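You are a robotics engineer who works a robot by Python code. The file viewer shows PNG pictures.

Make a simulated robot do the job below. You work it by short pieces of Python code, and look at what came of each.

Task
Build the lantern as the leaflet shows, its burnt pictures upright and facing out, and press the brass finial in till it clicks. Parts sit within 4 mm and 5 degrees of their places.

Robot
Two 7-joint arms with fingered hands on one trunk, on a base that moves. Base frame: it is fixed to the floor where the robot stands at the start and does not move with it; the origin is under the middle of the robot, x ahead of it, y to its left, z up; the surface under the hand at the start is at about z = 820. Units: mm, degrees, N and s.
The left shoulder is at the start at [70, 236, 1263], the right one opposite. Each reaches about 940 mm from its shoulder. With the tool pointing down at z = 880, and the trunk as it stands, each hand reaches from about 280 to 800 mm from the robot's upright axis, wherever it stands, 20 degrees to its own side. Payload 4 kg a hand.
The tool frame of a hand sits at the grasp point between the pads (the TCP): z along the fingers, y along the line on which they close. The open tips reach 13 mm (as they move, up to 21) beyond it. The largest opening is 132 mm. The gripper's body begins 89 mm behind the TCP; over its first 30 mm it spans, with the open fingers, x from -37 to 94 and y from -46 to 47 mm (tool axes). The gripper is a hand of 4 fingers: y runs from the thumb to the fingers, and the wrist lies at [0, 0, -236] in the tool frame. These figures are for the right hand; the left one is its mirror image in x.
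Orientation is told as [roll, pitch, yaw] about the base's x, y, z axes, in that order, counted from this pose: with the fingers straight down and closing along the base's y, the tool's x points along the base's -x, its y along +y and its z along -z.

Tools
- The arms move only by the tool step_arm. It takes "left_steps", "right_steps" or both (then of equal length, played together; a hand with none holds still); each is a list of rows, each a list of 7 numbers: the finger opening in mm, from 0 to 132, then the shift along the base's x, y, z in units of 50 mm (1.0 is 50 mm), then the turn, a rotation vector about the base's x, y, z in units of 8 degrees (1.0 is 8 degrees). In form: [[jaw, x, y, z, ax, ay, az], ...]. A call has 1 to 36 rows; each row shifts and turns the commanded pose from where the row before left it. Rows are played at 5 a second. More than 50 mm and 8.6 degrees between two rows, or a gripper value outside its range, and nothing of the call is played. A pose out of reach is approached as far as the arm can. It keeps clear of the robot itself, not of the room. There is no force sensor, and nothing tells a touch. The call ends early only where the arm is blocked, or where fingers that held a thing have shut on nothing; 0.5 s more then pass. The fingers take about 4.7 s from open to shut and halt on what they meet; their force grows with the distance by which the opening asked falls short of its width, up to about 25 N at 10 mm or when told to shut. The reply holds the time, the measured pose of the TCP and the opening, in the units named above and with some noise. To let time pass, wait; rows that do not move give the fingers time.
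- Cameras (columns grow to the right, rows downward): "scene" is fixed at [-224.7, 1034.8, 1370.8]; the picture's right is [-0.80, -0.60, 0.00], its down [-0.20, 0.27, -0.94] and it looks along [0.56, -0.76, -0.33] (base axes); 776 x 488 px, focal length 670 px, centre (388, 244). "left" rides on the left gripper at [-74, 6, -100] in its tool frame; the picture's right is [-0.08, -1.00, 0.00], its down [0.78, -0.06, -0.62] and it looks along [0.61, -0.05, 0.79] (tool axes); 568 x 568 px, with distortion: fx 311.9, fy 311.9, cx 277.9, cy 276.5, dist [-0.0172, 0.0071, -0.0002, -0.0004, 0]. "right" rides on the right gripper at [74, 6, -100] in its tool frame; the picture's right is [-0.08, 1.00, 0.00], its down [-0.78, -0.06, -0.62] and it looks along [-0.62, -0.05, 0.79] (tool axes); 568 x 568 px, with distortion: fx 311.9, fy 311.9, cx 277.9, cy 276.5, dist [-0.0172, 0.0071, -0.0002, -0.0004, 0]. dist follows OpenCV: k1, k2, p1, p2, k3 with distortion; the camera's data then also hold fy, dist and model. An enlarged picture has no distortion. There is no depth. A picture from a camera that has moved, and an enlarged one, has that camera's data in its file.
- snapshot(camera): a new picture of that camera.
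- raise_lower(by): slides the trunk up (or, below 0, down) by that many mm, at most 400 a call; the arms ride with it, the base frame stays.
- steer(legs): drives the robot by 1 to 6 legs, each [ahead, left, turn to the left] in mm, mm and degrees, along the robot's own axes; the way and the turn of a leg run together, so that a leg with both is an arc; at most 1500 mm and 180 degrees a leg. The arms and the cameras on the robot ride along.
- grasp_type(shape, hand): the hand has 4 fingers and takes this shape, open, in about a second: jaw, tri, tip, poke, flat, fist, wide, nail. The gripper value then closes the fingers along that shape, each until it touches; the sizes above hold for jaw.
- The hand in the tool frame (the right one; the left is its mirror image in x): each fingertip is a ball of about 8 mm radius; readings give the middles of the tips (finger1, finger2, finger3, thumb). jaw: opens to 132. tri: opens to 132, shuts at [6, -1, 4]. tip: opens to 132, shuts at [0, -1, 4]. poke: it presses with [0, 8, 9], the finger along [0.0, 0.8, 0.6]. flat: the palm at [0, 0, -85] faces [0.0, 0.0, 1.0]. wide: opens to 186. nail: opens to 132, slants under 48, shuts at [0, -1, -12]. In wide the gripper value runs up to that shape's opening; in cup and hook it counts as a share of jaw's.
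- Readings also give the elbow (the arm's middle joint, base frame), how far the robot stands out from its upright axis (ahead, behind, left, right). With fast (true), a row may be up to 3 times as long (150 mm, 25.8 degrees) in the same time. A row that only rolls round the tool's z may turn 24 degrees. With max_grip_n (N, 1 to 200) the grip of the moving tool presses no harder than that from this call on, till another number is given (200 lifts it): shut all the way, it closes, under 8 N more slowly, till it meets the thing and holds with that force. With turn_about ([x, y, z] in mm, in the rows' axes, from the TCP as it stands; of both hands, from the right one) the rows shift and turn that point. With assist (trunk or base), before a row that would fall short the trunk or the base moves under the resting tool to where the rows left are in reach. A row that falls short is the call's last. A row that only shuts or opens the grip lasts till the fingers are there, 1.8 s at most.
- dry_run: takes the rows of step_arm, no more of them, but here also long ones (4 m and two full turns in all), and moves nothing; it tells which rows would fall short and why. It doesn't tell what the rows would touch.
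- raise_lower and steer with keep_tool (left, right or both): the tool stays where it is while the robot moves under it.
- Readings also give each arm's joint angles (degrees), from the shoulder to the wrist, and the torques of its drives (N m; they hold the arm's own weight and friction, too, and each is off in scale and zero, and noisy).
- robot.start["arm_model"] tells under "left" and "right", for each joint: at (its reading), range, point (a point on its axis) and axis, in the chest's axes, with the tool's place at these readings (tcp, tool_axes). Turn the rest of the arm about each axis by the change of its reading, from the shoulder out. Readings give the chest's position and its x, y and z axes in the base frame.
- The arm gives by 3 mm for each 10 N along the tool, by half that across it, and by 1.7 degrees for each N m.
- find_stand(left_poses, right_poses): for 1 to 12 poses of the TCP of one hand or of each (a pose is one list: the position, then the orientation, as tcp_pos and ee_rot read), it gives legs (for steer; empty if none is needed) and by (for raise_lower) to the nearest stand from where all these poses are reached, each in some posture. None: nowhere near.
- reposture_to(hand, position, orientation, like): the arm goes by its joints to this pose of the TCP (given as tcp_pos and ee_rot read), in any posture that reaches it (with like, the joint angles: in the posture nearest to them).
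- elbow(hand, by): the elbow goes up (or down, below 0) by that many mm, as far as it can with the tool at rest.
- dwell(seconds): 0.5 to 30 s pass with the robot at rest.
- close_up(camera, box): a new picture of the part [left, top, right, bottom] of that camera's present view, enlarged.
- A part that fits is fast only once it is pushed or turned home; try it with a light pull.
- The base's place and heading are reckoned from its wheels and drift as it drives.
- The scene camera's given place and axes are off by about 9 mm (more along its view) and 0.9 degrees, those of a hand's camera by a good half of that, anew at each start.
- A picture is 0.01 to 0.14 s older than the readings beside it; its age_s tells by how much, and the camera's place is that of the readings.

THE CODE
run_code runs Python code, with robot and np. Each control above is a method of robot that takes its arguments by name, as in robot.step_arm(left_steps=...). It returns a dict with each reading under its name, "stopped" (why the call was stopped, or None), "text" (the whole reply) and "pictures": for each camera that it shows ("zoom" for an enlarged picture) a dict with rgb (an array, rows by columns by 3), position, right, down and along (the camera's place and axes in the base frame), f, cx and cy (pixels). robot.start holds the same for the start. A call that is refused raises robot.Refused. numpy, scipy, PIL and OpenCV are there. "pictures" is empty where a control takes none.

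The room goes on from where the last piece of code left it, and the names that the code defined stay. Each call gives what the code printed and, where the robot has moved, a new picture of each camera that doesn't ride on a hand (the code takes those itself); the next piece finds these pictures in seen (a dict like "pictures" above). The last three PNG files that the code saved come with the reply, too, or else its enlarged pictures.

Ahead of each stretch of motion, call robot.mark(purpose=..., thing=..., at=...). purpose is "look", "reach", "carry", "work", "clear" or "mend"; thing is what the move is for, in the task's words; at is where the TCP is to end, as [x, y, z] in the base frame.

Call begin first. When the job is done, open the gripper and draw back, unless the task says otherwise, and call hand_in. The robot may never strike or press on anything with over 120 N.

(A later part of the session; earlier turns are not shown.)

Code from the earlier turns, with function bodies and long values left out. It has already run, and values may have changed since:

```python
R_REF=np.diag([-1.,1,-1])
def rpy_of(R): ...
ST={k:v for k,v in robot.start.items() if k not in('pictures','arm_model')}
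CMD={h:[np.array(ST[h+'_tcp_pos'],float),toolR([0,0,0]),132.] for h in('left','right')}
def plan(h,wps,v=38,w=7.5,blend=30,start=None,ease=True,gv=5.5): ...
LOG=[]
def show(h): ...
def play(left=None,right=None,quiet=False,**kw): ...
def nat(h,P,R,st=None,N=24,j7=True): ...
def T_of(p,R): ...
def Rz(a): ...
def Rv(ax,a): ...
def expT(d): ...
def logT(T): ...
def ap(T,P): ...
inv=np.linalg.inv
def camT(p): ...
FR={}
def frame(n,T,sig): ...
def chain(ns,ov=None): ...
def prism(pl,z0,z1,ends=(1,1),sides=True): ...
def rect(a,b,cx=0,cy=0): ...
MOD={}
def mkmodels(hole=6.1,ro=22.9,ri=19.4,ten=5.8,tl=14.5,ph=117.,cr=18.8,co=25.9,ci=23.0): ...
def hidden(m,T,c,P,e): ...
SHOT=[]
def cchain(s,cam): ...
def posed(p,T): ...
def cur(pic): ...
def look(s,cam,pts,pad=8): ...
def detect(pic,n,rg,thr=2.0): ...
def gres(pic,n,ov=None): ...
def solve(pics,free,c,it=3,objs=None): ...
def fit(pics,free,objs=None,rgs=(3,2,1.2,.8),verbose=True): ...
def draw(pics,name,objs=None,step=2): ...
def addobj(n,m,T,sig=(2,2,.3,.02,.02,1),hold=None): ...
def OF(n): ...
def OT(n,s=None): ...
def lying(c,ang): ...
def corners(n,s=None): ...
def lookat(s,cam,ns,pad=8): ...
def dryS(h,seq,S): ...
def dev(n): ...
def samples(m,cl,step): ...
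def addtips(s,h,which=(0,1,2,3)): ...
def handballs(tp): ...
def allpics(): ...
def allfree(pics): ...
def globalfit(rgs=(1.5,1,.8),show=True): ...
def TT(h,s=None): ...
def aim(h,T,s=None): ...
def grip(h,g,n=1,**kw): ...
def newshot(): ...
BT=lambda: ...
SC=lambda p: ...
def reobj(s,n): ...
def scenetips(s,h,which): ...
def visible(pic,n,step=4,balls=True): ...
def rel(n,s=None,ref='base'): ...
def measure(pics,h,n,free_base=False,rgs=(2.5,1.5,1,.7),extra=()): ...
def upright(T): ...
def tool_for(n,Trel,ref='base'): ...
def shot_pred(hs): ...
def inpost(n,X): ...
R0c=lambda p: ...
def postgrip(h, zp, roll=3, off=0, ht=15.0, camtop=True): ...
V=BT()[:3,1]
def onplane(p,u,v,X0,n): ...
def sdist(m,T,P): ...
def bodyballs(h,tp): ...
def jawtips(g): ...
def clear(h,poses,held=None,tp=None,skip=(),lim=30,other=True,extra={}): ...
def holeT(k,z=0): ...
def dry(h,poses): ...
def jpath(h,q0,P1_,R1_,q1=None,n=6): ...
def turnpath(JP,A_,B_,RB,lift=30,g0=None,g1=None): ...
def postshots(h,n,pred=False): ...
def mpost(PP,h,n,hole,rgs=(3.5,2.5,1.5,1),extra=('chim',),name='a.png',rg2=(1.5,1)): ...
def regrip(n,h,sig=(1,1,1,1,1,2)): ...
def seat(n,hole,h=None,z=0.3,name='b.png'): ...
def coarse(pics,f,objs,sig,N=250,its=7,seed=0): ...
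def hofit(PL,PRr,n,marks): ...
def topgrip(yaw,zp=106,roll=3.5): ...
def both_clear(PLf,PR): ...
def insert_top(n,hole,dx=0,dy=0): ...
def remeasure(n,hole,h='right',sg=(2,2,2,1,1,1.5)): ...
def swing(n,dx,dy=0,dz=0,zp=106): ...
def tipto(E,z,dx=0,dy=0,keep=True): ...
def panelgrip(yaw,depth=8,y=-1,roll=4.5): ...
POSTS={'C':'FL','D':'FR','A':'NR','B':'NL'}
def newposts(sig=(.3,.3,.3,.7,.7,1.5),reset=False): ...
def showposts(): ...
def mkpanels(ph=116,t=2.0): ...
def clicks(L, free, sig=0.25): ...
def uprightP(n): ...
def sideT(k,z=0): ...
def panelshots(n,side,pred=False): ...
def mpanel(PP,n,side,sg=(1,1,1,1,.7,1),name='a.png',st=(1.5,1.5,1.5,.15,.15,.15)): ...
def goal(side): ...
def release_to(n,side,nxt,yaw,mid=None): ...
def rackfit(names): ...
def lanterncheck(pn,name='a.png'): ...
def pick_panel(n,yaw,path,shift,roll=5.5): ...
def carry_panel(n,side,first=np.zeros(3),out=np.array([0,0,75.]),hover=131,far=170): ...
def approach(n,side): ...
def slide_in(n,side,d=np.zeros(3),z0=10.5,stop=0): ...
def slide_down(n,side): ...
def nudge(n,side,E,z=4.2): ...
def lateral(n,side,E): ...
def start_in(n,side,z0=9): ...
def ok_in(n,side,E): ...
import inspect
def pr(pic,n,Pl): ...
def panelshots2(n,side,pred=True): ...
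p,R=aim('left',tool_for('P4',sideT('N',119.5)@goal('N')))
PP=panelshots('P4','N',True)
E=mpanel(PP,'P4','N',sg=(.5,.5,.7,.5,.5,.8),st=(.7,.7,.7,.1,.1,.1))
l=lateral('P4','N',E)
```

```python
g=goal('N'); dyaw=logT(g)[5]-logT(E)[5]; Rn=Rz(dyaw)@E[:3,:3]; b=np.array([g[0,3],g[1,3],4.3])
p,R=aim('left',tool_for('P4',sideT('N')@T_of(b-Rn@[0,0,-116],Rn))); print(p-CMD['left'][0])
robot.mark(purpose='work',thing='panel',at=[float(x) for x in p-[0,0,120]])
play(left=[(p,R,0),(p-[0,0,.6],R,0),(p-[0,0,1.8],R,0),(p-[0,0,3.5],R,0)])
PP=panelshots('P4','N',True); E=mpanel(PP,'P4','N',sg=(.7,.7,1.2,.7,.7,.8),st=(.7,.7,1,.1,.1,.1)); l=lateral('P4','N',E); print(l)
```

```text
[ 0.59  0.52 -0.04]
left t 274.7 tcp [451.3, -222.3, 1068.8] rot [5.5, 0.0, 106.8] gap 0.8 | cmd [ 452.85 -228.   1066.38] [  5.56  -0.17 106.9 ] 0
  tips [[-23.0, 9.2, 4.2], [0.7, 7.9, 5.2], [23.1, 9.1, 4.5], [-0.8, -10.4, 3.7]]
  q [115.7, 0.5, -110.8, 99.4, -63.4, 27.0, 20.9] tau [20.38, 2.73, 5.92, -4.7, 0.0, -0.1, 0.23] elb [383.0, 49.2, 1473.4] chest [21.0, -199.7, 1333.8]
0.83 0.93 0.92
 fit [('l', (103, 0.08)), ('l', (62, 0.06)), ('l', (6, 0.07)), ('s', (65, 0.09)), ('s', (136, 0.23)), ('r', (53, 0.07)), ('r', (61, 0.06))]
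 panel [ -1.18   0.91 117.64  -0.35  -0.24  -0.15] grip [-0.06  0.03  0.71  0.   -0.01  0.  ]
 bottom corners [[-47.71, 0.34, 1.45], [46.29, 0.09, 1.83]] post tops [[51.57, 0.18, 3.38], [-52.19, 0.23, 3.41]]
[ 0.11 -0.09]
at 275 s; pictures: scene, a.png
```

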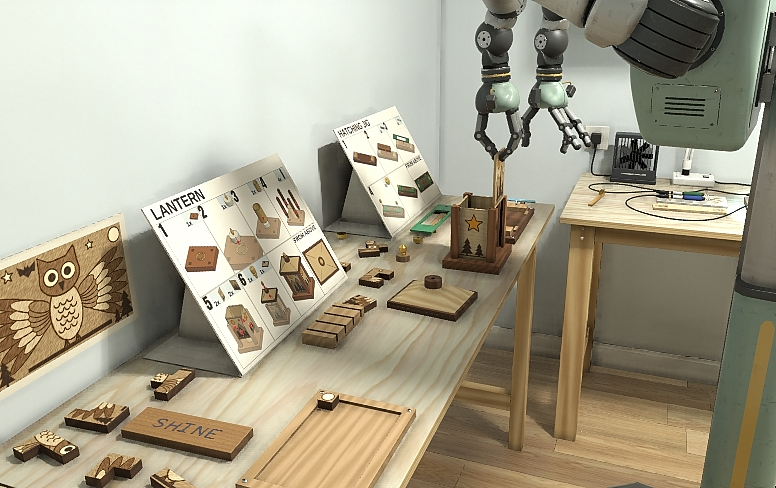

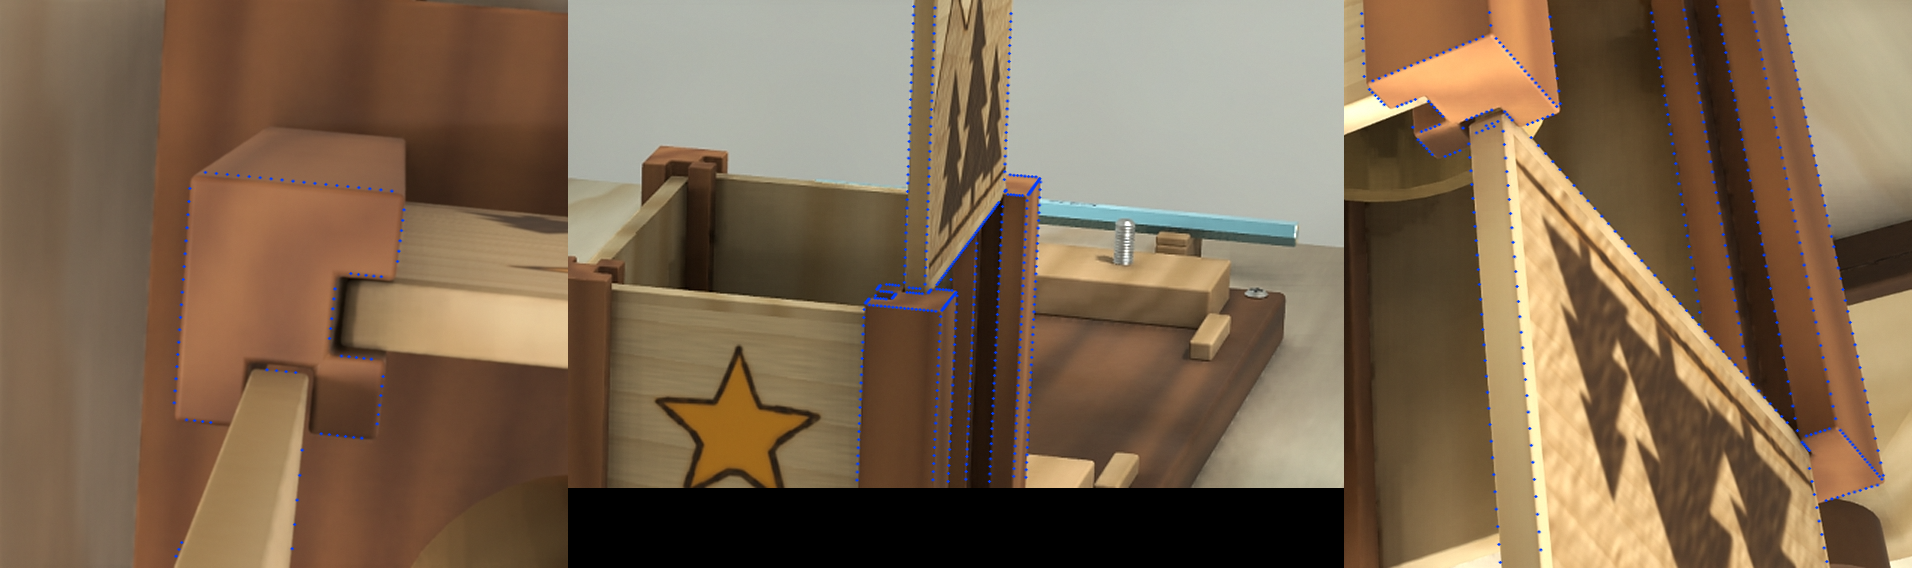

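```python
PP,E=start_in('P4','N',7); ok=ok_in('P4','N',E); print(ok, lateral('P4','N',E))
if ok:
    newposts(reset=True); PP,E=slide_down('P4','N')
```

```text
left t 276.1 tcp [451.3, -222.6, 1061.5] rot [5.6, 0.0, 106.8] gap 0.8 | cmd [ 452.85 -228.   1059.38] [  5.56  -0.17 106.9 ] 0
  tips [[-23.0, 9.2, 4.2], [0.7, 7.9, 5.2], [23.1, 9.1, 4.5], [-0.8, -10.4, 3.7]]
  q [114.9, 0.3, -111.2, 99.2, -63.1, 26.3, 20.8] tau [21.18, 2.98, 5.9, -4.57, 0.0, -0.11, 0.18] elb [381.8, 48.8, 1469.9] chest [21.0, -199.6, 1333.9]
0.84 0.9 0.91
 fit [('l', (100, 0.09)), ('l', (61, 0.07)), ('l', (7, 0.08)), ('s', (53, 0.07)), ('s', (122, 0.19)), ('r', (50, 0.09)), ('r', (54, 0.08))]
 panel [ -1.36   0.98 110.57  -0.36  -0.27  -0.12] grip [ 0.02 -0.   -0.02  0.04 -0.04  0.02]
 bottom corners [[-47.81, 0.33, -5.65], [46.18, 0.14, -5.21]] post tops [[51.57, 0.23, 3.4], [-52.16, 0.28, 3.45]]
True [ 0.05 -0.1 ]
left t 279.3 tcp [450.5, -224.6, 950.9] rot [5.1, -0.3, 106.8] gap 0.1 | cmd [ 452.33 -229.57  948.3 ] [  5.2   -0.45 107.02] 0.0
  tips [[-22.7, 9.3, 5.6], [0.7, 7.9, 5.2], [23.1, 8.0, 4.8], [-0.8, -10.4, 3.7]]
  q [104.1, -3.9, -119.4, 95.1, -57.1, 16.1, 19.9] tau [21.14, 2.36, 5.68, -2.99, 0.18, -0.2, 0.22] elb [403.3, 27.9, 1405.0] chest [20.9, -199.6, 1334.2]
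0.81 0.83 0.9
 fit [('l', (44, 0.07)), ('l', (47, 0.09)), ('l', (9, 0.02)), ('s', (37, 0.03)), ('s', (37, 0.04)), ('r', (37, 0.02)), ('r', (37, 0.03))]
 panel [ 0.3  -0.99 -0.24  0.58  0.1   0.09] grip [ 0.02 -0.22 -1.28  0.55  0.17  0.29]
 bottom corners [[-46.91, 0.11, -116.15], [47.09, 0.25, -116.31]] post tops [[52.24, -0.51, 3.48], [-52.17, -0.6, 3.59]]
at 279 s; pictures: scene, a.png, b.png
```

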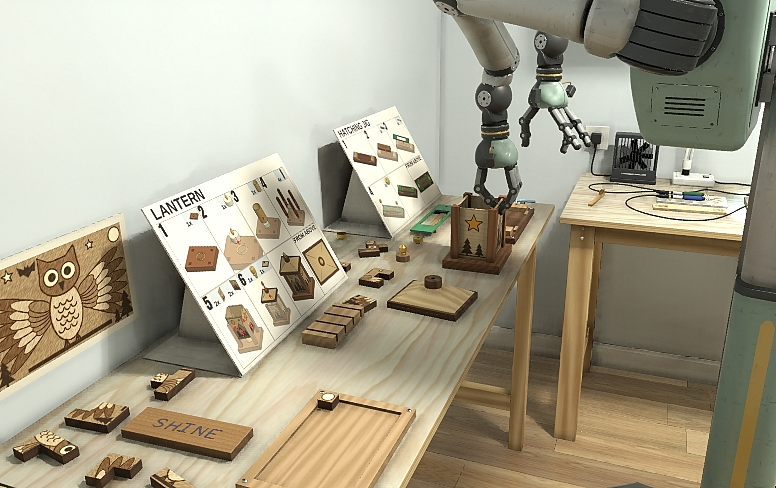

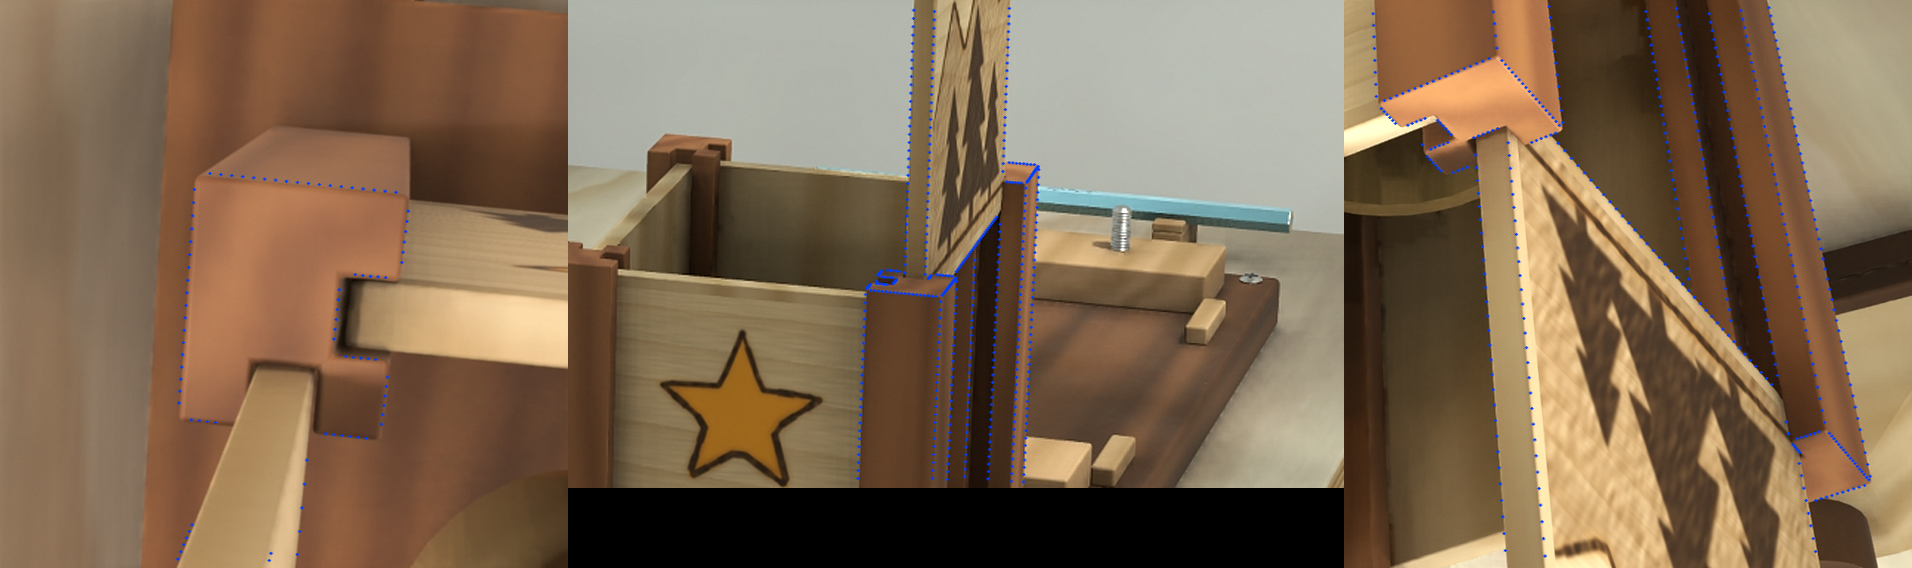

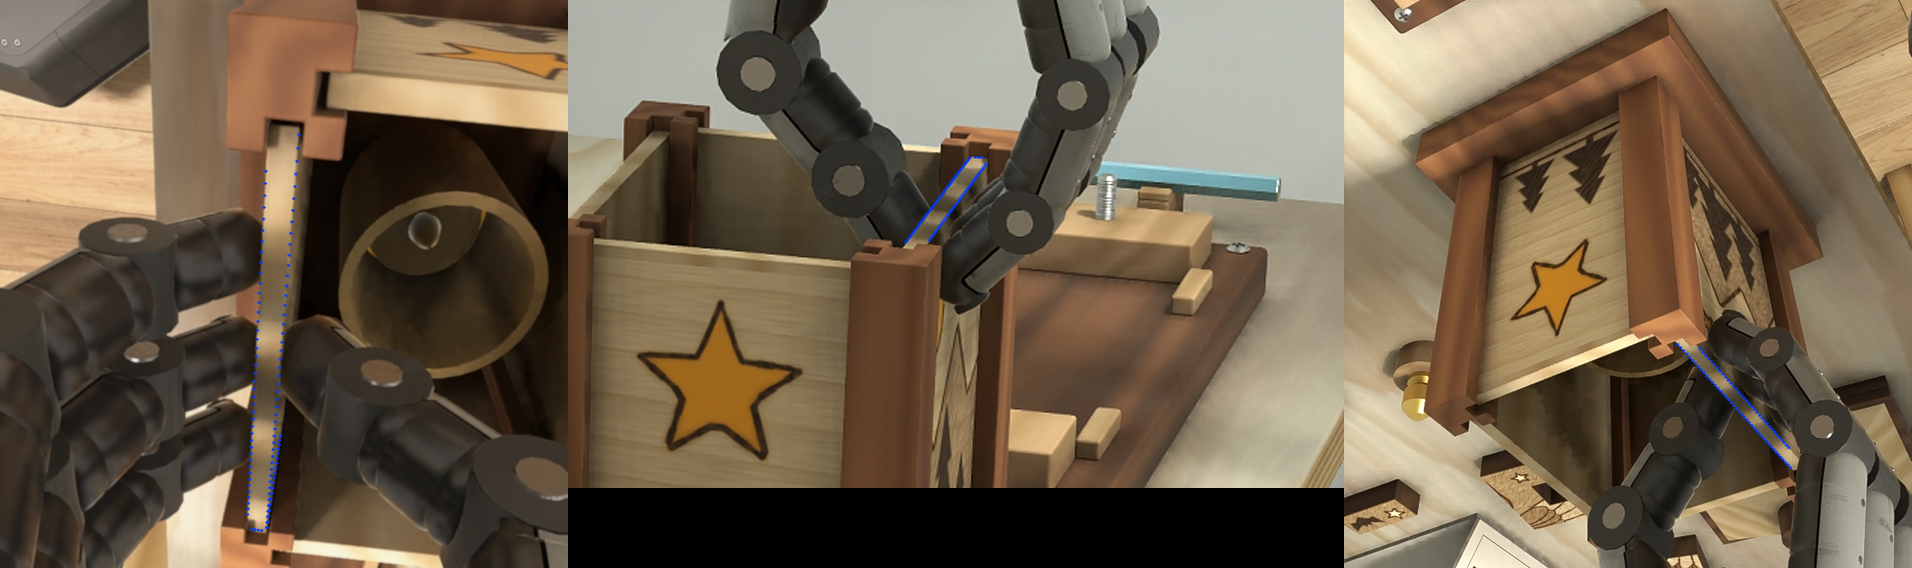

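```python
print({k:v for k,v in MOD['roof'].items() if k not in('P','D')} if isinstance(MOD['roof'],dict) else MOD['roof'])
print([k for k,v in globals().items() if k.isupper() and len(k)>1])
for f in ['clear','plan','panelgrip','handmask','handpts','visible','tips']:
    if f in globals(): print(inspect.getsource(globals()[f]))
s=SHOT[-1]
q=lookat(s,'scene',['roof'],3); q2=look(s,'scene',ap(OT('roof'),[[0,0,42]]),22)
draw([q,q2],'a.png',objs=['roof'])
print(logT(OT('roof')))
```

```text
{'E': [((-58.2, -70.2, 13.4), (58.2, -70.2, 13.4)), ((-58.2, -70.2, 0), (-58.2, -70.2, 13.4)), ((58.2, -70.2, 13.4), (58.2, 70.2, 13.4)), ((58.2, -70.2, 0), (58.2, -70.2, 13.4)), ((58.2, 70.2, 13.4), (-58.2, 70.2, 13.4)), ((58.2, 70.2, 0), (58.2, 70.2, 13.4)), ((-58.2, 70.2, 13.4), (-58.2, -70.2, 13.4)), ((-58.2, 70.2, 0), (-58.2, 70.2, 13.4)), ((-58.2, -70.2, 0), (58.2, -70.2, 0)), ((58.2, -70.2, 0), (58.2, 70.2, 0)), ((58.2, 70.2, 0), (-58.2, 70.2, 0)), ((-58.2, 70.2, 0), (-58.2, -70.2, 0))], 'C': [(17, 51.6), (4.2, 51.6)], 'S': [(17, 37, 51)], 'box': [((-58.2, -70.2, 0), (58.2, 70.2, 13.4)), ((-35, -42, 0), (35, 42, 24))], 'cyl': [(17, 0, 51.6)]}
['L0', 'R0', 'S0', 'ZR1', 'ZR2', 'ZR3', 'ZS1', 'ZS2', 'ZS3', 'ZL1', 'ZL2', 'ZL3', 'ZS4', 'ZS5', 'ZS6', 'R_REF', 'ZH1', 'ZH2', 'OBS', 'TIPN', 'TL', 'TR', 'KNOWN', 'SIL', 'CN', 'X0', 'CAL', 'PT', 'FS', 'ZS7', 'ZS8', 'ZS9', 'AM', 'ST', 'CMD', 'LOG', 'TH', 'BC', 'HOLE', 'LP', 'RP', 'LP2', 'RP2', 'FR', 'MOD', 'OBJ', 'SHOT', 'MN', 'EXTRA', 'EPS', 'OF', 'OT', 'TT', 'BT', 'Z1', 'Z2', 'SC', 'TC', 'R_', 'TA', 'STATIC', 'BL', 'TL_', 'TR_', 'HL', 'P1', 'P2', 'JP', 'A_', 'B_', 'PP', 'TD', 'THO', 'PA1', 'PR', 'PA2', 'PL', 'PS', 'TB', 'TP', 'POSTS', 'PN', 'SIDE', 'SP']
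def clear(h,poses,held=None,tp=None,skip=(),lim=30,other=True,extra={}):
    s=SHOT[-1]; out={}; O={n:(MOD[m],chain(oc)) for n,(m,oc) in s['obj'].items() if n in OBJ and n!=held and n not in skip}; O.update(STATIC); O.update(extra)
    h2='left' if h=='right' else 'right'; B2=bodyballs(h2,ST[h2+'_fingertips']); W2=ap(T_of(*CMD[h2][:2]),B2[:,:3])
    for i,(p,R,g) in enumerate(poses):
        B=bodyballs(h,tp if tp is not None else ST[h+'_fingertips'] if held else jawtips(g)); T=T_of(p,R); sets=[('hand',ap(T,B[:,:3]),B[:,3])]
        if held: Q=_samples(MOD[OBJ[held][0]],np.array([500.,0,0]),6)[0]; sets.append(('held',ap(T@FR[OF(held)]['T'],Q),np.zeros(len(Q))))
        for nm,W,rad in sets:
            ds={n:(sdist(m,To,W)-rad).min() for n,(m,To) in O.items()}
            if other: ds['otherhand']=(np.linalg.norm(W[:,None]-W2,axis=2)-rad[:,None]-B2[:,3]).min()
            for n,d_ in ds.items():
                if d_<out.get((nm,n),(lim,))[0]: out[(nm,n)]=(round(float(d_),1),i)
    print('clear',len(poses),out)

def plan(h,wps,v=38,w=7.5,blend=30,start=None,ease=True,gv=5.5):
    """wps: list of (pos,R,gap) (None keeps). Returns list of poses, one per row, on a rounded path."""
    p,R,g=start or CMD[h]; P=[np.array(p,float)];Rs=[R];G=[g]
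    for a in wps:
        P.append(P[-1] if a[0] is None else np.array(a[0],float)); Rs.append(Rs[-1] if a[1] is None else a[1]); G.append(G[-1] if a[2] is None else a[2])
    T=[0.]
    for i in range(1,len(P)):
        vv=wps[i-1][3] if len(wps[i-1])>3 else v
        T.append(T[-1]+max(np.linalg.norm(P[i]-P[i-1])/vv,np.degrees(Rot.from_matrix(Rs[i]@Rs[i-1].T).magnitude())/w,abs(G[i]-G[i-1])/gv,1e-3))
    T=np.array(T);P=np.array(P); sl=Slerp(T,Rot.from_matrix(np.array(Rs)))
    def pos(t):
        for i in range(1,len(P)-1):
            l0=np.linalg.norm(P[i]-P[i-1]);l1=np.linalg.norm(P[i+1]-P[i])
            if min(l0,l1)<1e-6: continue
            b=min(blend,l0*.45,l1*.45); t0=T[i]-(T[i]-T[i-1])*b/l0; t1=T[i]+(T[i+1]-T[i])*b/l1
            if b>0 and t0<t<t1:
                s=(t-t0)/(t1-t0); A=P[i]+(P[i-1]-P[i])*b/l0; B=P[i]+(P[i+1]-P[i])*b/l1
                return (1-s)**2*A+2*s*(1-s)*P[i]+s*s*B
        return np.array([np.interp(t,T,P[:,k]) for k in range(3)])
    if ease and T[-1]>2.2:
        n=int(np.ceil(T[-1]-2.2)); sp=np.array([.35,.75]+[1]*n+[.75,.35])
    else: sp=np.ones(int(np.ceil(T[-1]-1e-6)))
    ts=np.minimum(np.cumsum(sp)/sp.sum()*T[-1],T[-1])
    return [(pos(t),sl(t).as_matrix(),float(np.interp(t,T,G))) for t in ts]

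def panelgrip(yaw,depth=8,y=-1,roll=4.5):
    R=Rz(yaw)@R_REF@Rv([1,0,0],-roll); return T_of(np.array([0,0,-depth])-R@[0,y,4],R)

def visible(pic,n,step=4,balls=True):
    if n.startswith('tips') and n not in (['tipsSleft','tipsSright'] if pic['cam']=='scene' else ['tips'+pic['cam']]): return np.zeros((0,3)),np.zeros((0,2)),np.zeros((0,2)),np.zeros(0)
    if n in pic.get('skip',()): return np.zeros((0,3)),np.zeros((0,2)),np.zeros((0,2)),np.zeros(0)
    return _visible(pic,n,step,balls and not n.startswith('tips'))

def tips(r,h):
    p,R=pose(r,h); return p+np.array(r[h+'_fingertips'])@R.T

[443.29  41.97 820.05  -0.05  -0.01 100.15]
at 279 s; pictures: a.png
```

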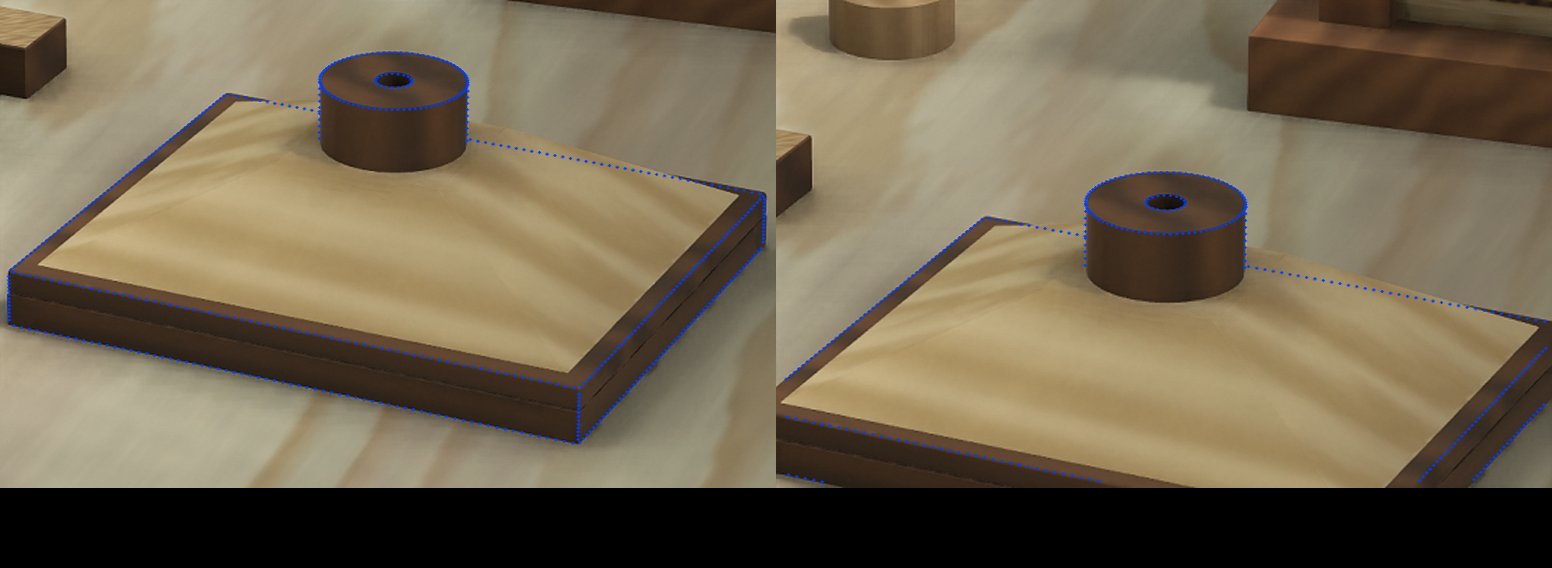

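```python
last={}
for r,c in LOG:
    for h in('left','right'):
        key=(r[h+'_shape'],round(r[h+'_finger_gap']/3),round(c[h][2]))
        if last.get(h)!=key:
            print(r['t'],h,r[h+'_shape'],r[h+'_finger_gap'],round(c[h][2]),r[h+'_fingertips'],r[h+'_tcp_pos'],r[h+'_ee_rot']); last[h]=key
print(MOD['finial'],MOD['holder'])
```

```text
2.3 left jaw 131.9 132 [[-23.0, 73.8, 4.5], [-0.5, 73.9, 4.4], [23.9, 74.0, 4.8], [0.3, -76.3, 3.7]] [492.9, -115.2, 1154.1] [0.3, 0.1, 5.8]
2.3 right jaw 131.8 132 [[22.5, 74.5, 4.6], [0.4, 74.0, 4.8], [-23.0, 74.0, 4.1], [0.5, -75.3, 4.5]] [503.4, -582.2, 1056.4] [0.2, 0.1, 5.8]
7.5 left jaw 61.3 62 [[-23.2, 39.4, 4.6], [-0.3, 38.8, 5.4], [23.8, 38.4, 5.5], [-0.3, -40.1, 3.7]] [365.9, 155.8, 881.3] [-0.3, 0.3, -20.1]
9.0 left jaw 48.8 50 [[-22.5, 33.2, 5.4], [-0.4, 33.1, 5.2], [22.5, 32.9, 5.0], [-0.1, -32.3, 2.3]] [361.6, 154.8, 838.3] [0.0, -0.2, -20.1]
10.3 left jaw 31.0 31 [[-22.0, 20.2, 3.9], [0.0, 27.9, 5.9], [23.1, 20.3, 3.5], [-0.3, -23.1, 3.2]] [361.9, 154.6, 838.7] [0.0, -0.3, -20.1]
20.9 left jaw 47.8 50 [[-22.8, 32.2, 5.7], [1.1, 33.3, 4.9], [23.9, 31.6, 5.5], [-0.5, -33.8, 3.8]] [342.4, 240.7, 923.7] [0.0, 0.2, 113.1]
25.5 left jaw 24.6 0 [[-22.8, 14.2, 5.0], [-0.4, 25.6, 4.6], [23.5, 7.7, 5.8], [0.0, -26.4, 2.9]] [343.2, 238.8, 834.2] [0.2, -0.4, 123.1]
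36.1 left jaw 52.1 50 [[-23.1, 32.7, 5.5], [-0.1, 33.5, 4.9], [22.2, 34.5, 5.2], [-0.5, -36.2, 3.8]] [489.9, -211.9, 857.5] [1.0, -0.8, 118.2]
37.7 left jaw 39.7 40 [[-23.1, 27.8, 4.9], [0.4, 28.3, 5.1], [23.0, 28.1, 5.4], [-0.1, -29.0, 2.8]] [490.5, -211.0, 874.5] [-0.3, -0.4, 118.2]
39.0 left jaw 17.7 16 [[-23.5, 14.2, 3.9], [0.2, 16.4, 4.7], [23.5, 14.8, 4.2], [-0.2, -14.5, 1.5]] [490.5, -211.3, 874.4] [-0.3, -0.4, 118.2]
40.7 left jaw 16.1 16 [[-22.6, 16.2, 4.2], [-0.6, 14.3, 3.7], [22.6, 15.9, 6.7], [-0.6, -19.2, 4.5]] [488.4, -212.5, 871.0] [-0.1, -0.3, 118.1]
45.6 left jaw 69.3 70 [[-22.6, 42.5, 5.0], [0.6, 43.2, 5.2], [23.3, 41.8, 5.3], [0.3, -43.5, 3.9]] [322.1, 286.0, 924.1] [-0.2, -0.1, 118.1]
47.1 left jaw 62.9 63 [[-22.7, 39.6, 4.4], [0.1, 40.5, 4.9], [23.5, 39.1, 4.8], [0.2, -40.5, 4.3]] [320.2, 288.7, 875.9] [-0.1, -0.1, 118.0]
49.4 left jaw 41.6 0 [[-22.8, 20.6, 4.9], [0.1, 30.9, 5.0], [22.6, 22.7, 5.3], [0.6, -33.2, 2.5]] [320.3, 288.5, 876.4] [-0.2, -0.1, 118.1]
59.7 left jaw 64.2 64 [[-22.6, 39.4, 4.9], [0.0, 39.9, 4.6], [22.6, 40.0, 5.4], [-0.5, -42.6, 3.6]] [488.6, -210.6, 894.5] [0.6, 0.4, 118.0]
65.9 left jaw 35.5 34 [[-22.6, 25.3, 4.5], [0.7, 25.3, 4.2], [23.2, 24.9, 4.6], [-0.1, -26.2, 3.1]] [458.0, 392.1, 881.7] [3.1, 0.0, 106.7]
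76.4 right jaw 31.6 29 [[23.7, 23.5, 5.2], [0.0, 23.9, 5.0], [-22.9, 24.5, 4.2], [0.5, -22.3, 2.4]] [621.8, -281.1, 881.0] [3.1, -0.1, 97.3]
78.1 right jaw 29.5 29 [[23.2, 22.7, 5.1], [0.5, 23.1, 4.8], [-22.4, 23.8, 4.8], [0.5, -22.3, 2.4]] [623.3, -281.4, 835.8] [3.0, 0.0, 97.8]
79.7 right jaw 15.1 0 [[23.0, 13.9, 5.6], [-0.7, 13.8, 4.6], [-22.6, 14.3, 5.5], [0.0, -16.7, 2.9]] [621.8, -279.1, 833.8] [2.8, 0.1, 97.7]
94.4 right jaw 32.1 33 [[22.9, 23.9, 5.7], [-0.2, 24.2, 4.4], [-23.1, 24.1, 5.5], [0.8, -25.7, 3.9]] [513.8, -156.4, 926.6] [-131.6, 89.1, 149.7]
104.6 right jaw 15.4 0 [[22.9, 13.6, 4.1], [-0.4, 13.5, 4.7], [-22.4, 14.6, 4.9], [0.4, -17.0, 2.9]] [648.3, -435.6, 835.2] [2.9, -0.2, 108.5]
118.9 right jaw 31.1 33 [[23.8, 24.2, 4.4], [-0.6, 23.4, 4.4], [-23.2, 24.5, 6.0], [-1.2, -26.0, 4.5]] [538.5, -251.5, 928.9] [86.2, 89.5, -81.9]
127.2 right jaw 31.6 33 [[23.8, 24.2, 4.4], [-0.6, 23.4, 4.4], [-23.2, 24.5, 6.0], [-1.2, -26.0, 4.5]] [427.0, -128.1, 1093.6] [9.2, -12.4, 103.7]
129.8 right tip 131.0 33 [[22.9, 93.9, -6.0], [0.0, 71.5, 6.4], [-23.6, 95.1, -6.1], [-0.4, -73.2, 5.3]] [423.0, -119.4, 1095.2] [0.1, 0.0, 107.1]
131.5 right tip 103.7 100 [[23.1, 102.3, -12.3], [-0.2, 57.9, 4.3], [-23.8, 100.8, -10.8], [-0.3, -62.0, 4.5]] [422.8, -119.7, 1095.4] [0.0, 0.0, 107.1]
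133.7 left jaw 13.3 0 [[-22.8, 12.5, 6.0], [-0.4, 13.4, 5.0], [23.1, 14.2, 4.1], [0.5, -18.4, 4.4]] [458.3, 393.1, 835.0] [2.8, 0.1, 106.9]
133.7 right tip 40.0 40 [[23.1, 102.3, -12.3], [0.6, 26.4, 5.4], [-23.0, 99.2, -8.9], [-0.1, -29.7, 2.8]] [422.9, -119.6, 1095.2] [0.1, 0.0, 107.1]
139.7 left jaw 14.2 0 [[-22.8, 12.8, 5.0], [-0.4, 13.4, 5.0], [23.0, 13.4, 5.3], [0.5, -18.4, 4.4]] [416.2, -103.3, 969.5] [93.9, 89.9, -164.0]
141.6 right tip 30.2 30 [[23.2, 100.8, -9.4], [-0.4, 21.4, 5.2], [-23.3, 101.6, -11.4], [-0.5, -25.5, 4.2]] [421.2, -107.8, 1037.9] [3.3, 0.0, 105.7]
142.2 right tip 28.0 28 [[23.3, 99.8, -10.0], [-0.3, 19.2, 3.8], [-23.1, 103.0, -12.9], [0.4, -23.4, 3.2]] [418.8, -105.9, 1037.4] [3.6, 0.7, 105.8]
143.7 right tip 14.7 0 [[22.9, 93.7, -5.5], [0.0, 13.5, 5.4], [-22.7, 92.3, -4.0], [0.2, -17.2, 3.0]] [418.9, -106.2, 1037.2] [3.6, 0.7, 105.8]
145.0 left jaw 30.4 32 [[-23.1, 23.2, 5.5], [-0.3, 23.1, 4.7], [22.4, 23.2, 5.8], [-0.4, -26.0, 3.7]] [415.8, -103.5, 970.0] [92.7, 89.8, -165.1]
158.3 right tip 34.4 34 [[22.5, 102.2, -12.2], [-0.6, 25.0, 4.0], [-22.5, 101.3, -11.5], [-0.3, -27.3, 3.2]] [466.0, -271.0, 945.5] [4.0, 1.3, 104.5]
159.9 left jaw 12.5 0 [[-22.5, 12.0, 6.3], [-0.1, 12.5, 4.7], [23.0, 11.9, 5.7], [-0.6, -19.0, 3.9]] [507.7, -54.3, 835.9] [2.7, 0.0, 12.5]
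167.5 right tip 28.4 29 [[23.3, 101.4, -11.4], [0.4, 21.7, 5.2], [-23.2, 100.3, -10.2], [-0.7, -24.1, 4.1]] [422.9, -114.5, 1042.5] [2.5, -0.3, -161.4]
169.0 right tip 14.6 0 [[22.6, 95.2, -5.2], [-0.5, 14.8, 4.9], [-22.6, 94.7, -4.9], [-0.2, -16.2, 3.4]] [422.9, -114.3, 1042.3] [2.5, -0.3, -161.4]
170.7 left jaw 33.0 32 [[-23.3, 23.2, 4.7], [0.1, 23.9, 6.5], [23.7, 23.9, 5.2], [0.5, -26.1, 2.6]] [417.7, -106.8, 973.4] [-13.3, 89.7, 90.1]
176.0 left jaw 11.2 10 [[-23.0, 12.9, 5.1], [-0.1, 13.3, 4.9], [22.8, 12.6, 5.8], [0.4, -15.1, 3.1]] [533.0, 198.3, 968.4] [5.3, -0.2, 16.0]
181.5 right tip 33.7 34 [[22.8, 102.0, -12.1], [0.5, 25.2, 4.9], [-22.5, 101.2, -11.2], [0.7, -26.9, 3.9]] [435.0, -170.7, 946.9] [4.0, 0.5, 106.7]
185.8 right tip 88.2 90 [[22.8, 102.0, -12.1], [-0.2, 53.1, 5.3], [-22.7, 103.2, -12.7], [-0.2, -55.0, 3.9]] [450.6, -440.0, 1051.8] [0.2, -0.2, 80.2]
189.8 left jaw 2.0 0 [[-23.0, 9.1, 5.1], [-0.2, 8.2, 4.6], [23.2, 8.4, 4.9], [-0.6, -10.1, 3.5]] [533.3, 195.0, 937.8] [4.6, 0.1, 16.1]
197.3 left jaw 1.1 0 [[-23.0, 7.6, 4.7], [-0.2, 8.2, 4.6], [23.2, 8.4, 4.9], [-0.6, -10.1, 3.5]] [505.9, -258.3, 1084.4] [4.3, 0.1, 17.2]
206.0 left jaw 20.8 22 [[-22.6, 19.4, 5.1], [0.4, 19.6, 5.4], [23.4, 19.3, 5.1], [-0.4, -21.5, 3.9]] [505.8, -259.7, 951.1] [6.2, 0.0, 16.7]
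211.3 left jaw 10.8 10 [[-22.8, 13.1, 6.0], [-0.6, 12.9, 5.7], [22.9, 12.3, 5.1], [0.1, -15.0, 2.5]] [527.4, 226.8, 965.1] [5.4, 0.0, 16.7]
215.4 left jaw 1.2 0 [[-22.6, 6.9, 4.9], [0.1, 7.1, 6.3], [23.3, 8.3, 4.8], [0.2, -10.5, 4.3]] [526.5, 221.9, 938.0] [5.1, 0.0, 16.1]
229.8 left jaw 22.1 22 [[-23.4, 19.5, 5.2], [-0.3, 19.1, 4.9], [22.9, 19.1, 5.1], [-0.3, -21.0, 3.7]] [526.0, -198.6, 951.3] [4.1, -0.3, 107.7]
234.9 left jaw 9.7 10 [[-23.3, 12.7, 5.1], [-0.3, 13.7, 5.3], [23.1, 13.0, 4.7], [0.5, -15.1, 4.0]] [517.6, 261.0, 966.6] [5.2, -0.1, 16.4]
238.0 left jaw 0.0 0 [[-22.8, 8.6, 5.0], [0.0, 7.6, 5.9], [23.3, 7.1, 5.6], [0.2, -10.2, 4.2]] [514.5, 256.5, 937.1] [4.6, 0.3, 16.4]
254.5 left jaw 21.8 22 [[-22.9, 19.0, 3.9], [0.2, 18.7, 5.0], [22.9, 19.1, 4.6], [-0.8, -20.6, 4.3]] [476.6, -161.3, 949.6] [3.7, -0.2, -163.1]
259.7 left jaw 11.1 10 [[-23.0, 13.9, 5.2], [-0.8, 12.6, 5.5], [23.0, 13.5, 4.6], [-0.3, -15.5, 3.1]] [506.9, 291.9, 965.6] [5.4, -0.3, -163.7]
262.9 left jaw 0.4 0 [[-23.0, 9.2, 4.7], [-0.4, 8.8, 6.6], [23.1, 8.2, 4.9], [-0.8, -10.4, 3.7]] [506.9, 291.4, 937.8] [4.8, 0.0, -163.6]
{'E': [], 'C': [(9, 18.5), (9, 10), (3.4, 24.2), (7.7, 0)], 'S': [(9, 10.5, 18), (7.7, 0, 3), (4, -11, -1)], 'box': [], 'cyl': [(9, 10, 18.5), (7.7, 0, 3), (4, -12, 24), (6, 18, 21), (6, 7, 10)]} {'E': [], 'C': [(16, 14)], 'S': [(16, 1, 13)], 'box': [], 'cyl': [(16, 0, 14)]}
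at 279 s; pictures: none, as the robot has not moved
```

```python
p=CMD['left'][0]; robot.mark(purpose='clear',thing='panel',at=[float(x) for x in p+[0,0,45]])
grip('left',22,quiet=True)
addobj('P4','wide',BT()@sideT('N'),(.5,.5,1,.3,.3,.3)); newposts(reset=True); newshot()
def knobgrip(yaw,z=45.3,roll=2,y=-1):
    R=Rz(yaw)@R_REF@Rv([1,0,0],-roll); return T_of(np.array([0,0,z])-R@[0,y,4],R)
TK=OT('roof')@knobgrip(0); pt=TK[:3,3]+[0,-3,30]; print(TK[:3,3],rpy_of(TK[:3,:3]))
P2=plan('left',[(p+[0,0,52],None,22,14),(p+[0,0,52]+V*150,None,44,30),(pt+[0,0,35],TK[:3,:3],48,30),(pt,None,48,14)],blend=28)
clear('left',P2,lim=25); assert dry('left',P2)
robot.mark(purpose='reach',thing='roof',at=[float(x) for x in TK[:3,3]])
play(left=P2)
addobj('roof','roof',FR[OF('roof')]['T'],(1,1,.3,.1,.1,.5))
s=newshot(); Lk=f"left{s['k']}"
Q=[lookat(s,'left',['roof'],3),look(s,'left',ap(OT('roof'),[[0,0,45]]),28),lookat(s,'left',['base',*POSTS],3),lookat(s,'scene',['roof'],3)]; Q=[q for q in Q if q]
print(coarse([q for q in Q if q['cam']=='left'],Lk,['roof','base'],(1.5,1.5,1.5,.15,.15,.15)))
fit(Q,[Lk,OF('roof')],objs=['roof','base'],rgs=(1.2,.8,.6)); print(dev(Lk),dev(OF('roof')))
draw(Q[:3],'b.png',objs=['roof','base'])
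lanterncheck({'P1':'R','P2':'F','P3':'L','P4':'N'})
```

```text
[442.41  41.84 869.38] [  1.97   0.03 100.15]
clear 18 {('hand', 'A'): (10.1, 0), ('hand', 'B'): (20.5, 0), ('hand', 'P1'): (24.7, 0), ('hand', 'P4'): (6.6, 0), ('hand', 'roof'): (18.7, 17)}
every row is in reach
left t 285.4 tcp [442.1, 43.5, 903.3] rot [1.7, -0.2, 100.3] gap 46.7 | cmd [442.41  38.84 899.38] [  1.97   0.03 100.15] 48.0
  tips [[-23.0, 30.9, 5.0], [-0.4, 31.3, 4.8], [23.2, 31.3, 4.8], [-0.3, -33.1, 4.2]]
  q [98.8, 37.0, -124.9, 112.3, -60.3, -2.7, -13.6] tau [21.02, -1.49, 5.63, -1.55, -0.26, -0.01, 0.12] elb [332.1, 259.3, 1359.5] chest [20.8, -199.5, 1332.1]
0.82
  left 90 {'roof': (197, 0.16)}
  left 90 {'roof': (62, 0.16)}
  left 90 {'base': (81, 0.04)}
  scene 90 {'roof': (252, 0.14)}
[-0.28 -0.04  1.96  0.01  0.03 -0.06] [ 0.21  0.16  0.23 -0.05  0.11  0.01]
   FL top [  0.44  -0.21 119.47] yaw 1.0
   FR top [  0.09  -0.05 119.44] yaw 0.3
   NR top [  0.35  -0.07 119.41] yaw -0.2
   NL top [  0.36   0.06 119.51] yaw -0.1
   P1 [-0.    0.26 -0.46 -0.03  0.01  0.05]
   P2 [-0.05  0.06  0.02 -0.02 -0.14 -0.17]
   P3 [ 0.    0.26 -0.43 -0.01  0.   -0.11]
   P4 [ 0.1  -0.19 -0.3   0.04 -0.09  0.04]
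at 285 s; pictures: scene, b.png, a.png
```

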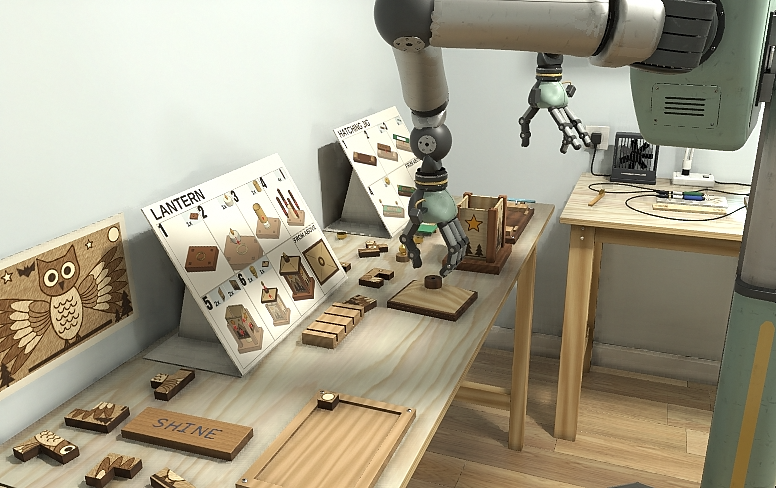

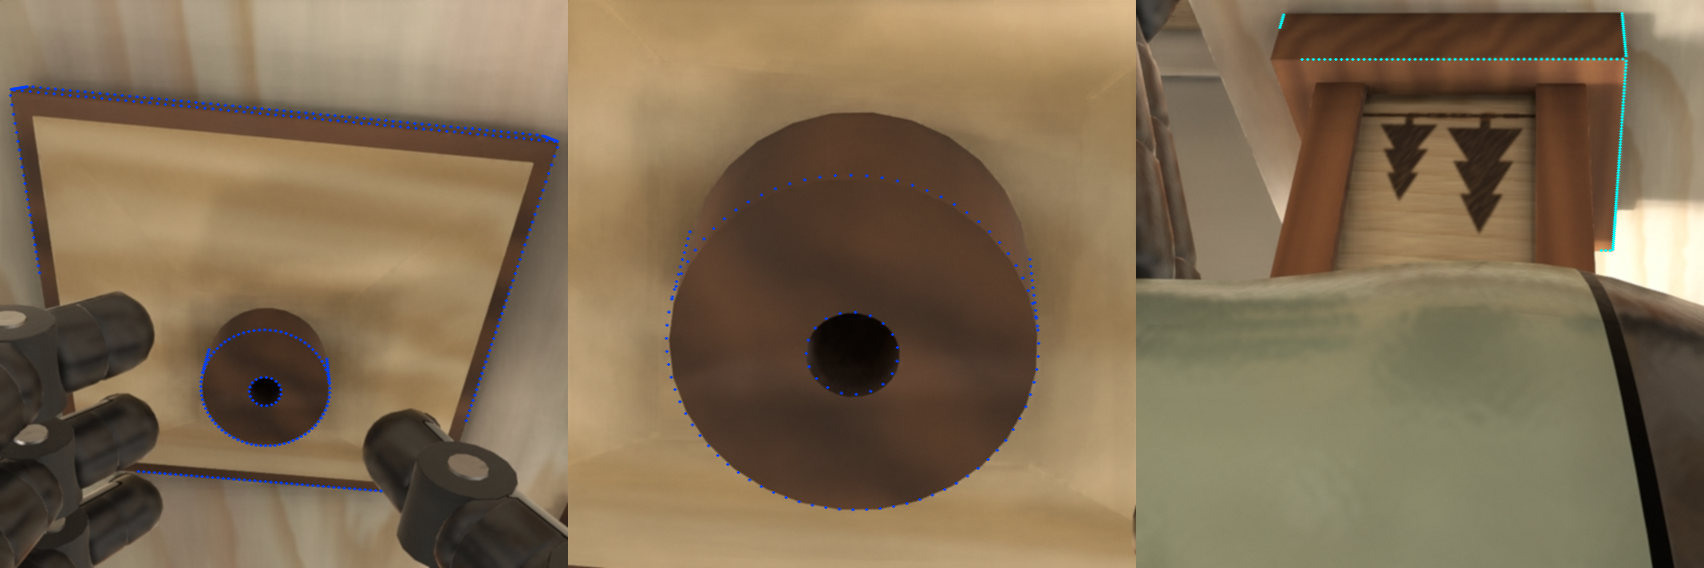

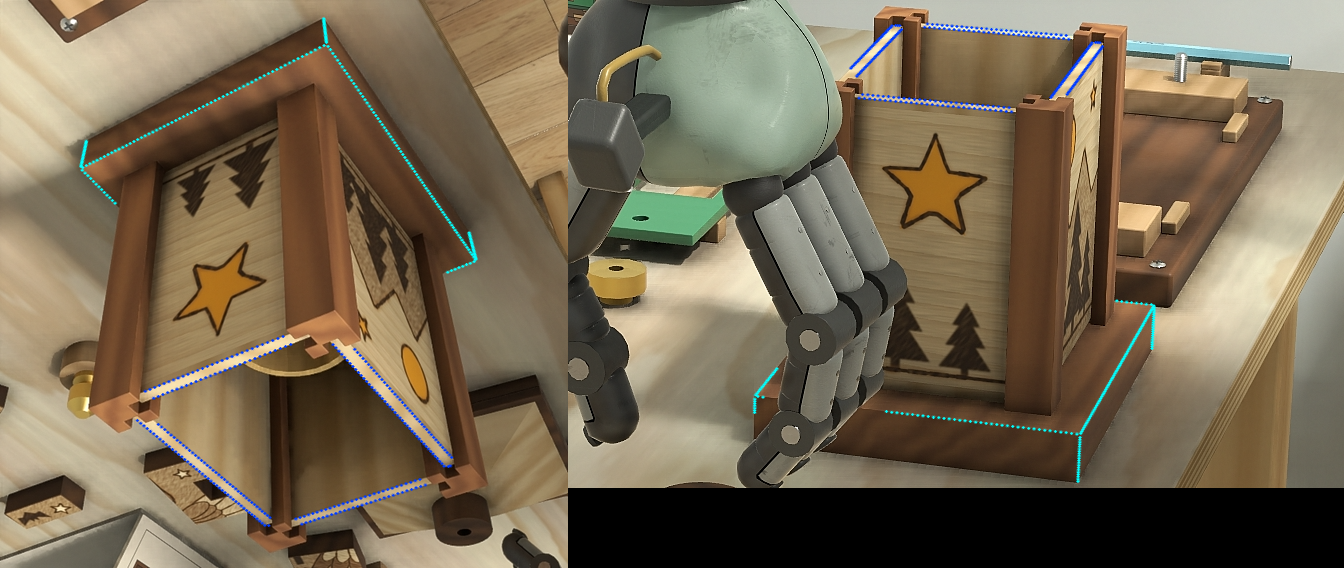

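```python
from scipy.optimize import least_squares
def roofmodel(a,b,h,zk,rk,rh,ai=None,bi=None):
    E=[]; c=[(-a,-b),(a,-b),(a,b),(-a,b)]
    for i in range(4):
        p,q=c[i],c[(i+1)%4]; E+=[((*p,h),(*q,h)),((*p,0),(*p,h)),((*p,0),(*q,0))]
    if ai:
        c=[(-ai,-bi),(ai,-bi),(ai,bi),(-ai,bi)]
        for i in range(4): E.append(((*c[i],h+.01),(*c[(i+1)%4],h+.01)))
    return dict(E=E,C=[(rk,zk),(rh,zk)],S=[(rk,37,zk-.6)],box=[((-a,-b,0),(a,b,h)),((-35,-42,0),(35,42,24)),((-20,-22,0),(20,22,34))],cyl=[(rk,0,zk)])
s=SHOT[-1]; Lk=f"left{s['k']}"; Rk=f"right{s['k']}"
Q=Q[:4]+[q for q in [lookat(s,'right',['roof'],3)] if q]
par=np.array([58.2,70.2,13.4,51.6,17,4.2,52.5,64.5])
for it in range(4):
    MOD['roof']=roofmodel(*par)
    for q in Q:
        for n in('roof','base'): detect(q,n,[1.5,1,.7,.6][it])
    G0=[(q,q['G']['roof']['P'].copy()) for q in Q if 'roof' in q['G']]; fr=[Lk,OF('roof')]; T0=[FR[f]['T'].copy() for f in fr]
    def res(x):
        d=x[:8]; out=[]
        for f,T,i in zip(fr,T0,(8,14)): FR[f]['T']=T@expT(x[i:i+6])
        for q,P in G0:
            P2_=P.copy(); r=np.hypot(P[:,0],P[:,1])
            for k,j in((0,0),(1,1),(0,6),(1,7)): m=(abs(abs(P[:,k])-par[j])<1e-6); P2_[m,k]+=np.sign(P[m,k])*d[j]
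            P2_[abs(P[:,2]-par[2])<.02,2]+=d[2]; P2_[abs(P[:,2]-par[3])<.02,2]+=d[3]
            for j in(4,5): m=abs(r-par[j])<1e-6; P2_[m,:2]*=1+d[j]/par[j]
            q['G']['roof']['P']=P2_; out.append(gres(q,'roof')*np.sqrt(q['G']['roof']['w']))
        for q in Q:
            if 'base' in q['G']: out.append(gres(q,'base'))
        for f in fr: out.append(dev(f)/FR[f]['sig']*.3)
        return np.concatenate(out+[d*.1])
    x=least_squares(res,np.zeros(20),loss='soft_l1',f_scale=.15,diff_step=None,x_scale=1).x; res(x); par=par+x[:8]; print(par.round(2))
MOD['roof']=roofmodel(*par); fit(Q,fr,objs=['roof','base'],rgs=(.8,.6)); print(dev(Lk),logT(OT('roof')))
draw([Q[0],Q[1],Q[3]],'b.png',objs=['roof'])
```

```text
[58.72 70.5  13.68 51.7  16.87  4.18 53.62 65.72]
[58.77 70.52 13.65 51.68 16.87  4.18 53.61 65.73]
[58.77 70.51 13.64 51.68 16.87  4.18 53.6  65.73]
[58.77 70.51 13.64 51.68 16.87  4.18 53.61 65.73]
  left 90 {'roof': (279, 0.07)}
  left 90 {'roof': (61, 0.06)}
  left 90 {'base': (81, 0.04)}
  scene 90 {'roof': (344, 0.12)}
  right 90 {'roof': (149, 0.13)}
[-0.31 -0.09  1.12 -0.03 -0.16 -0.05] [443.18  41.88 820.21   0.06   0.01 100.16]
at 285 s; pictures: b.png
```

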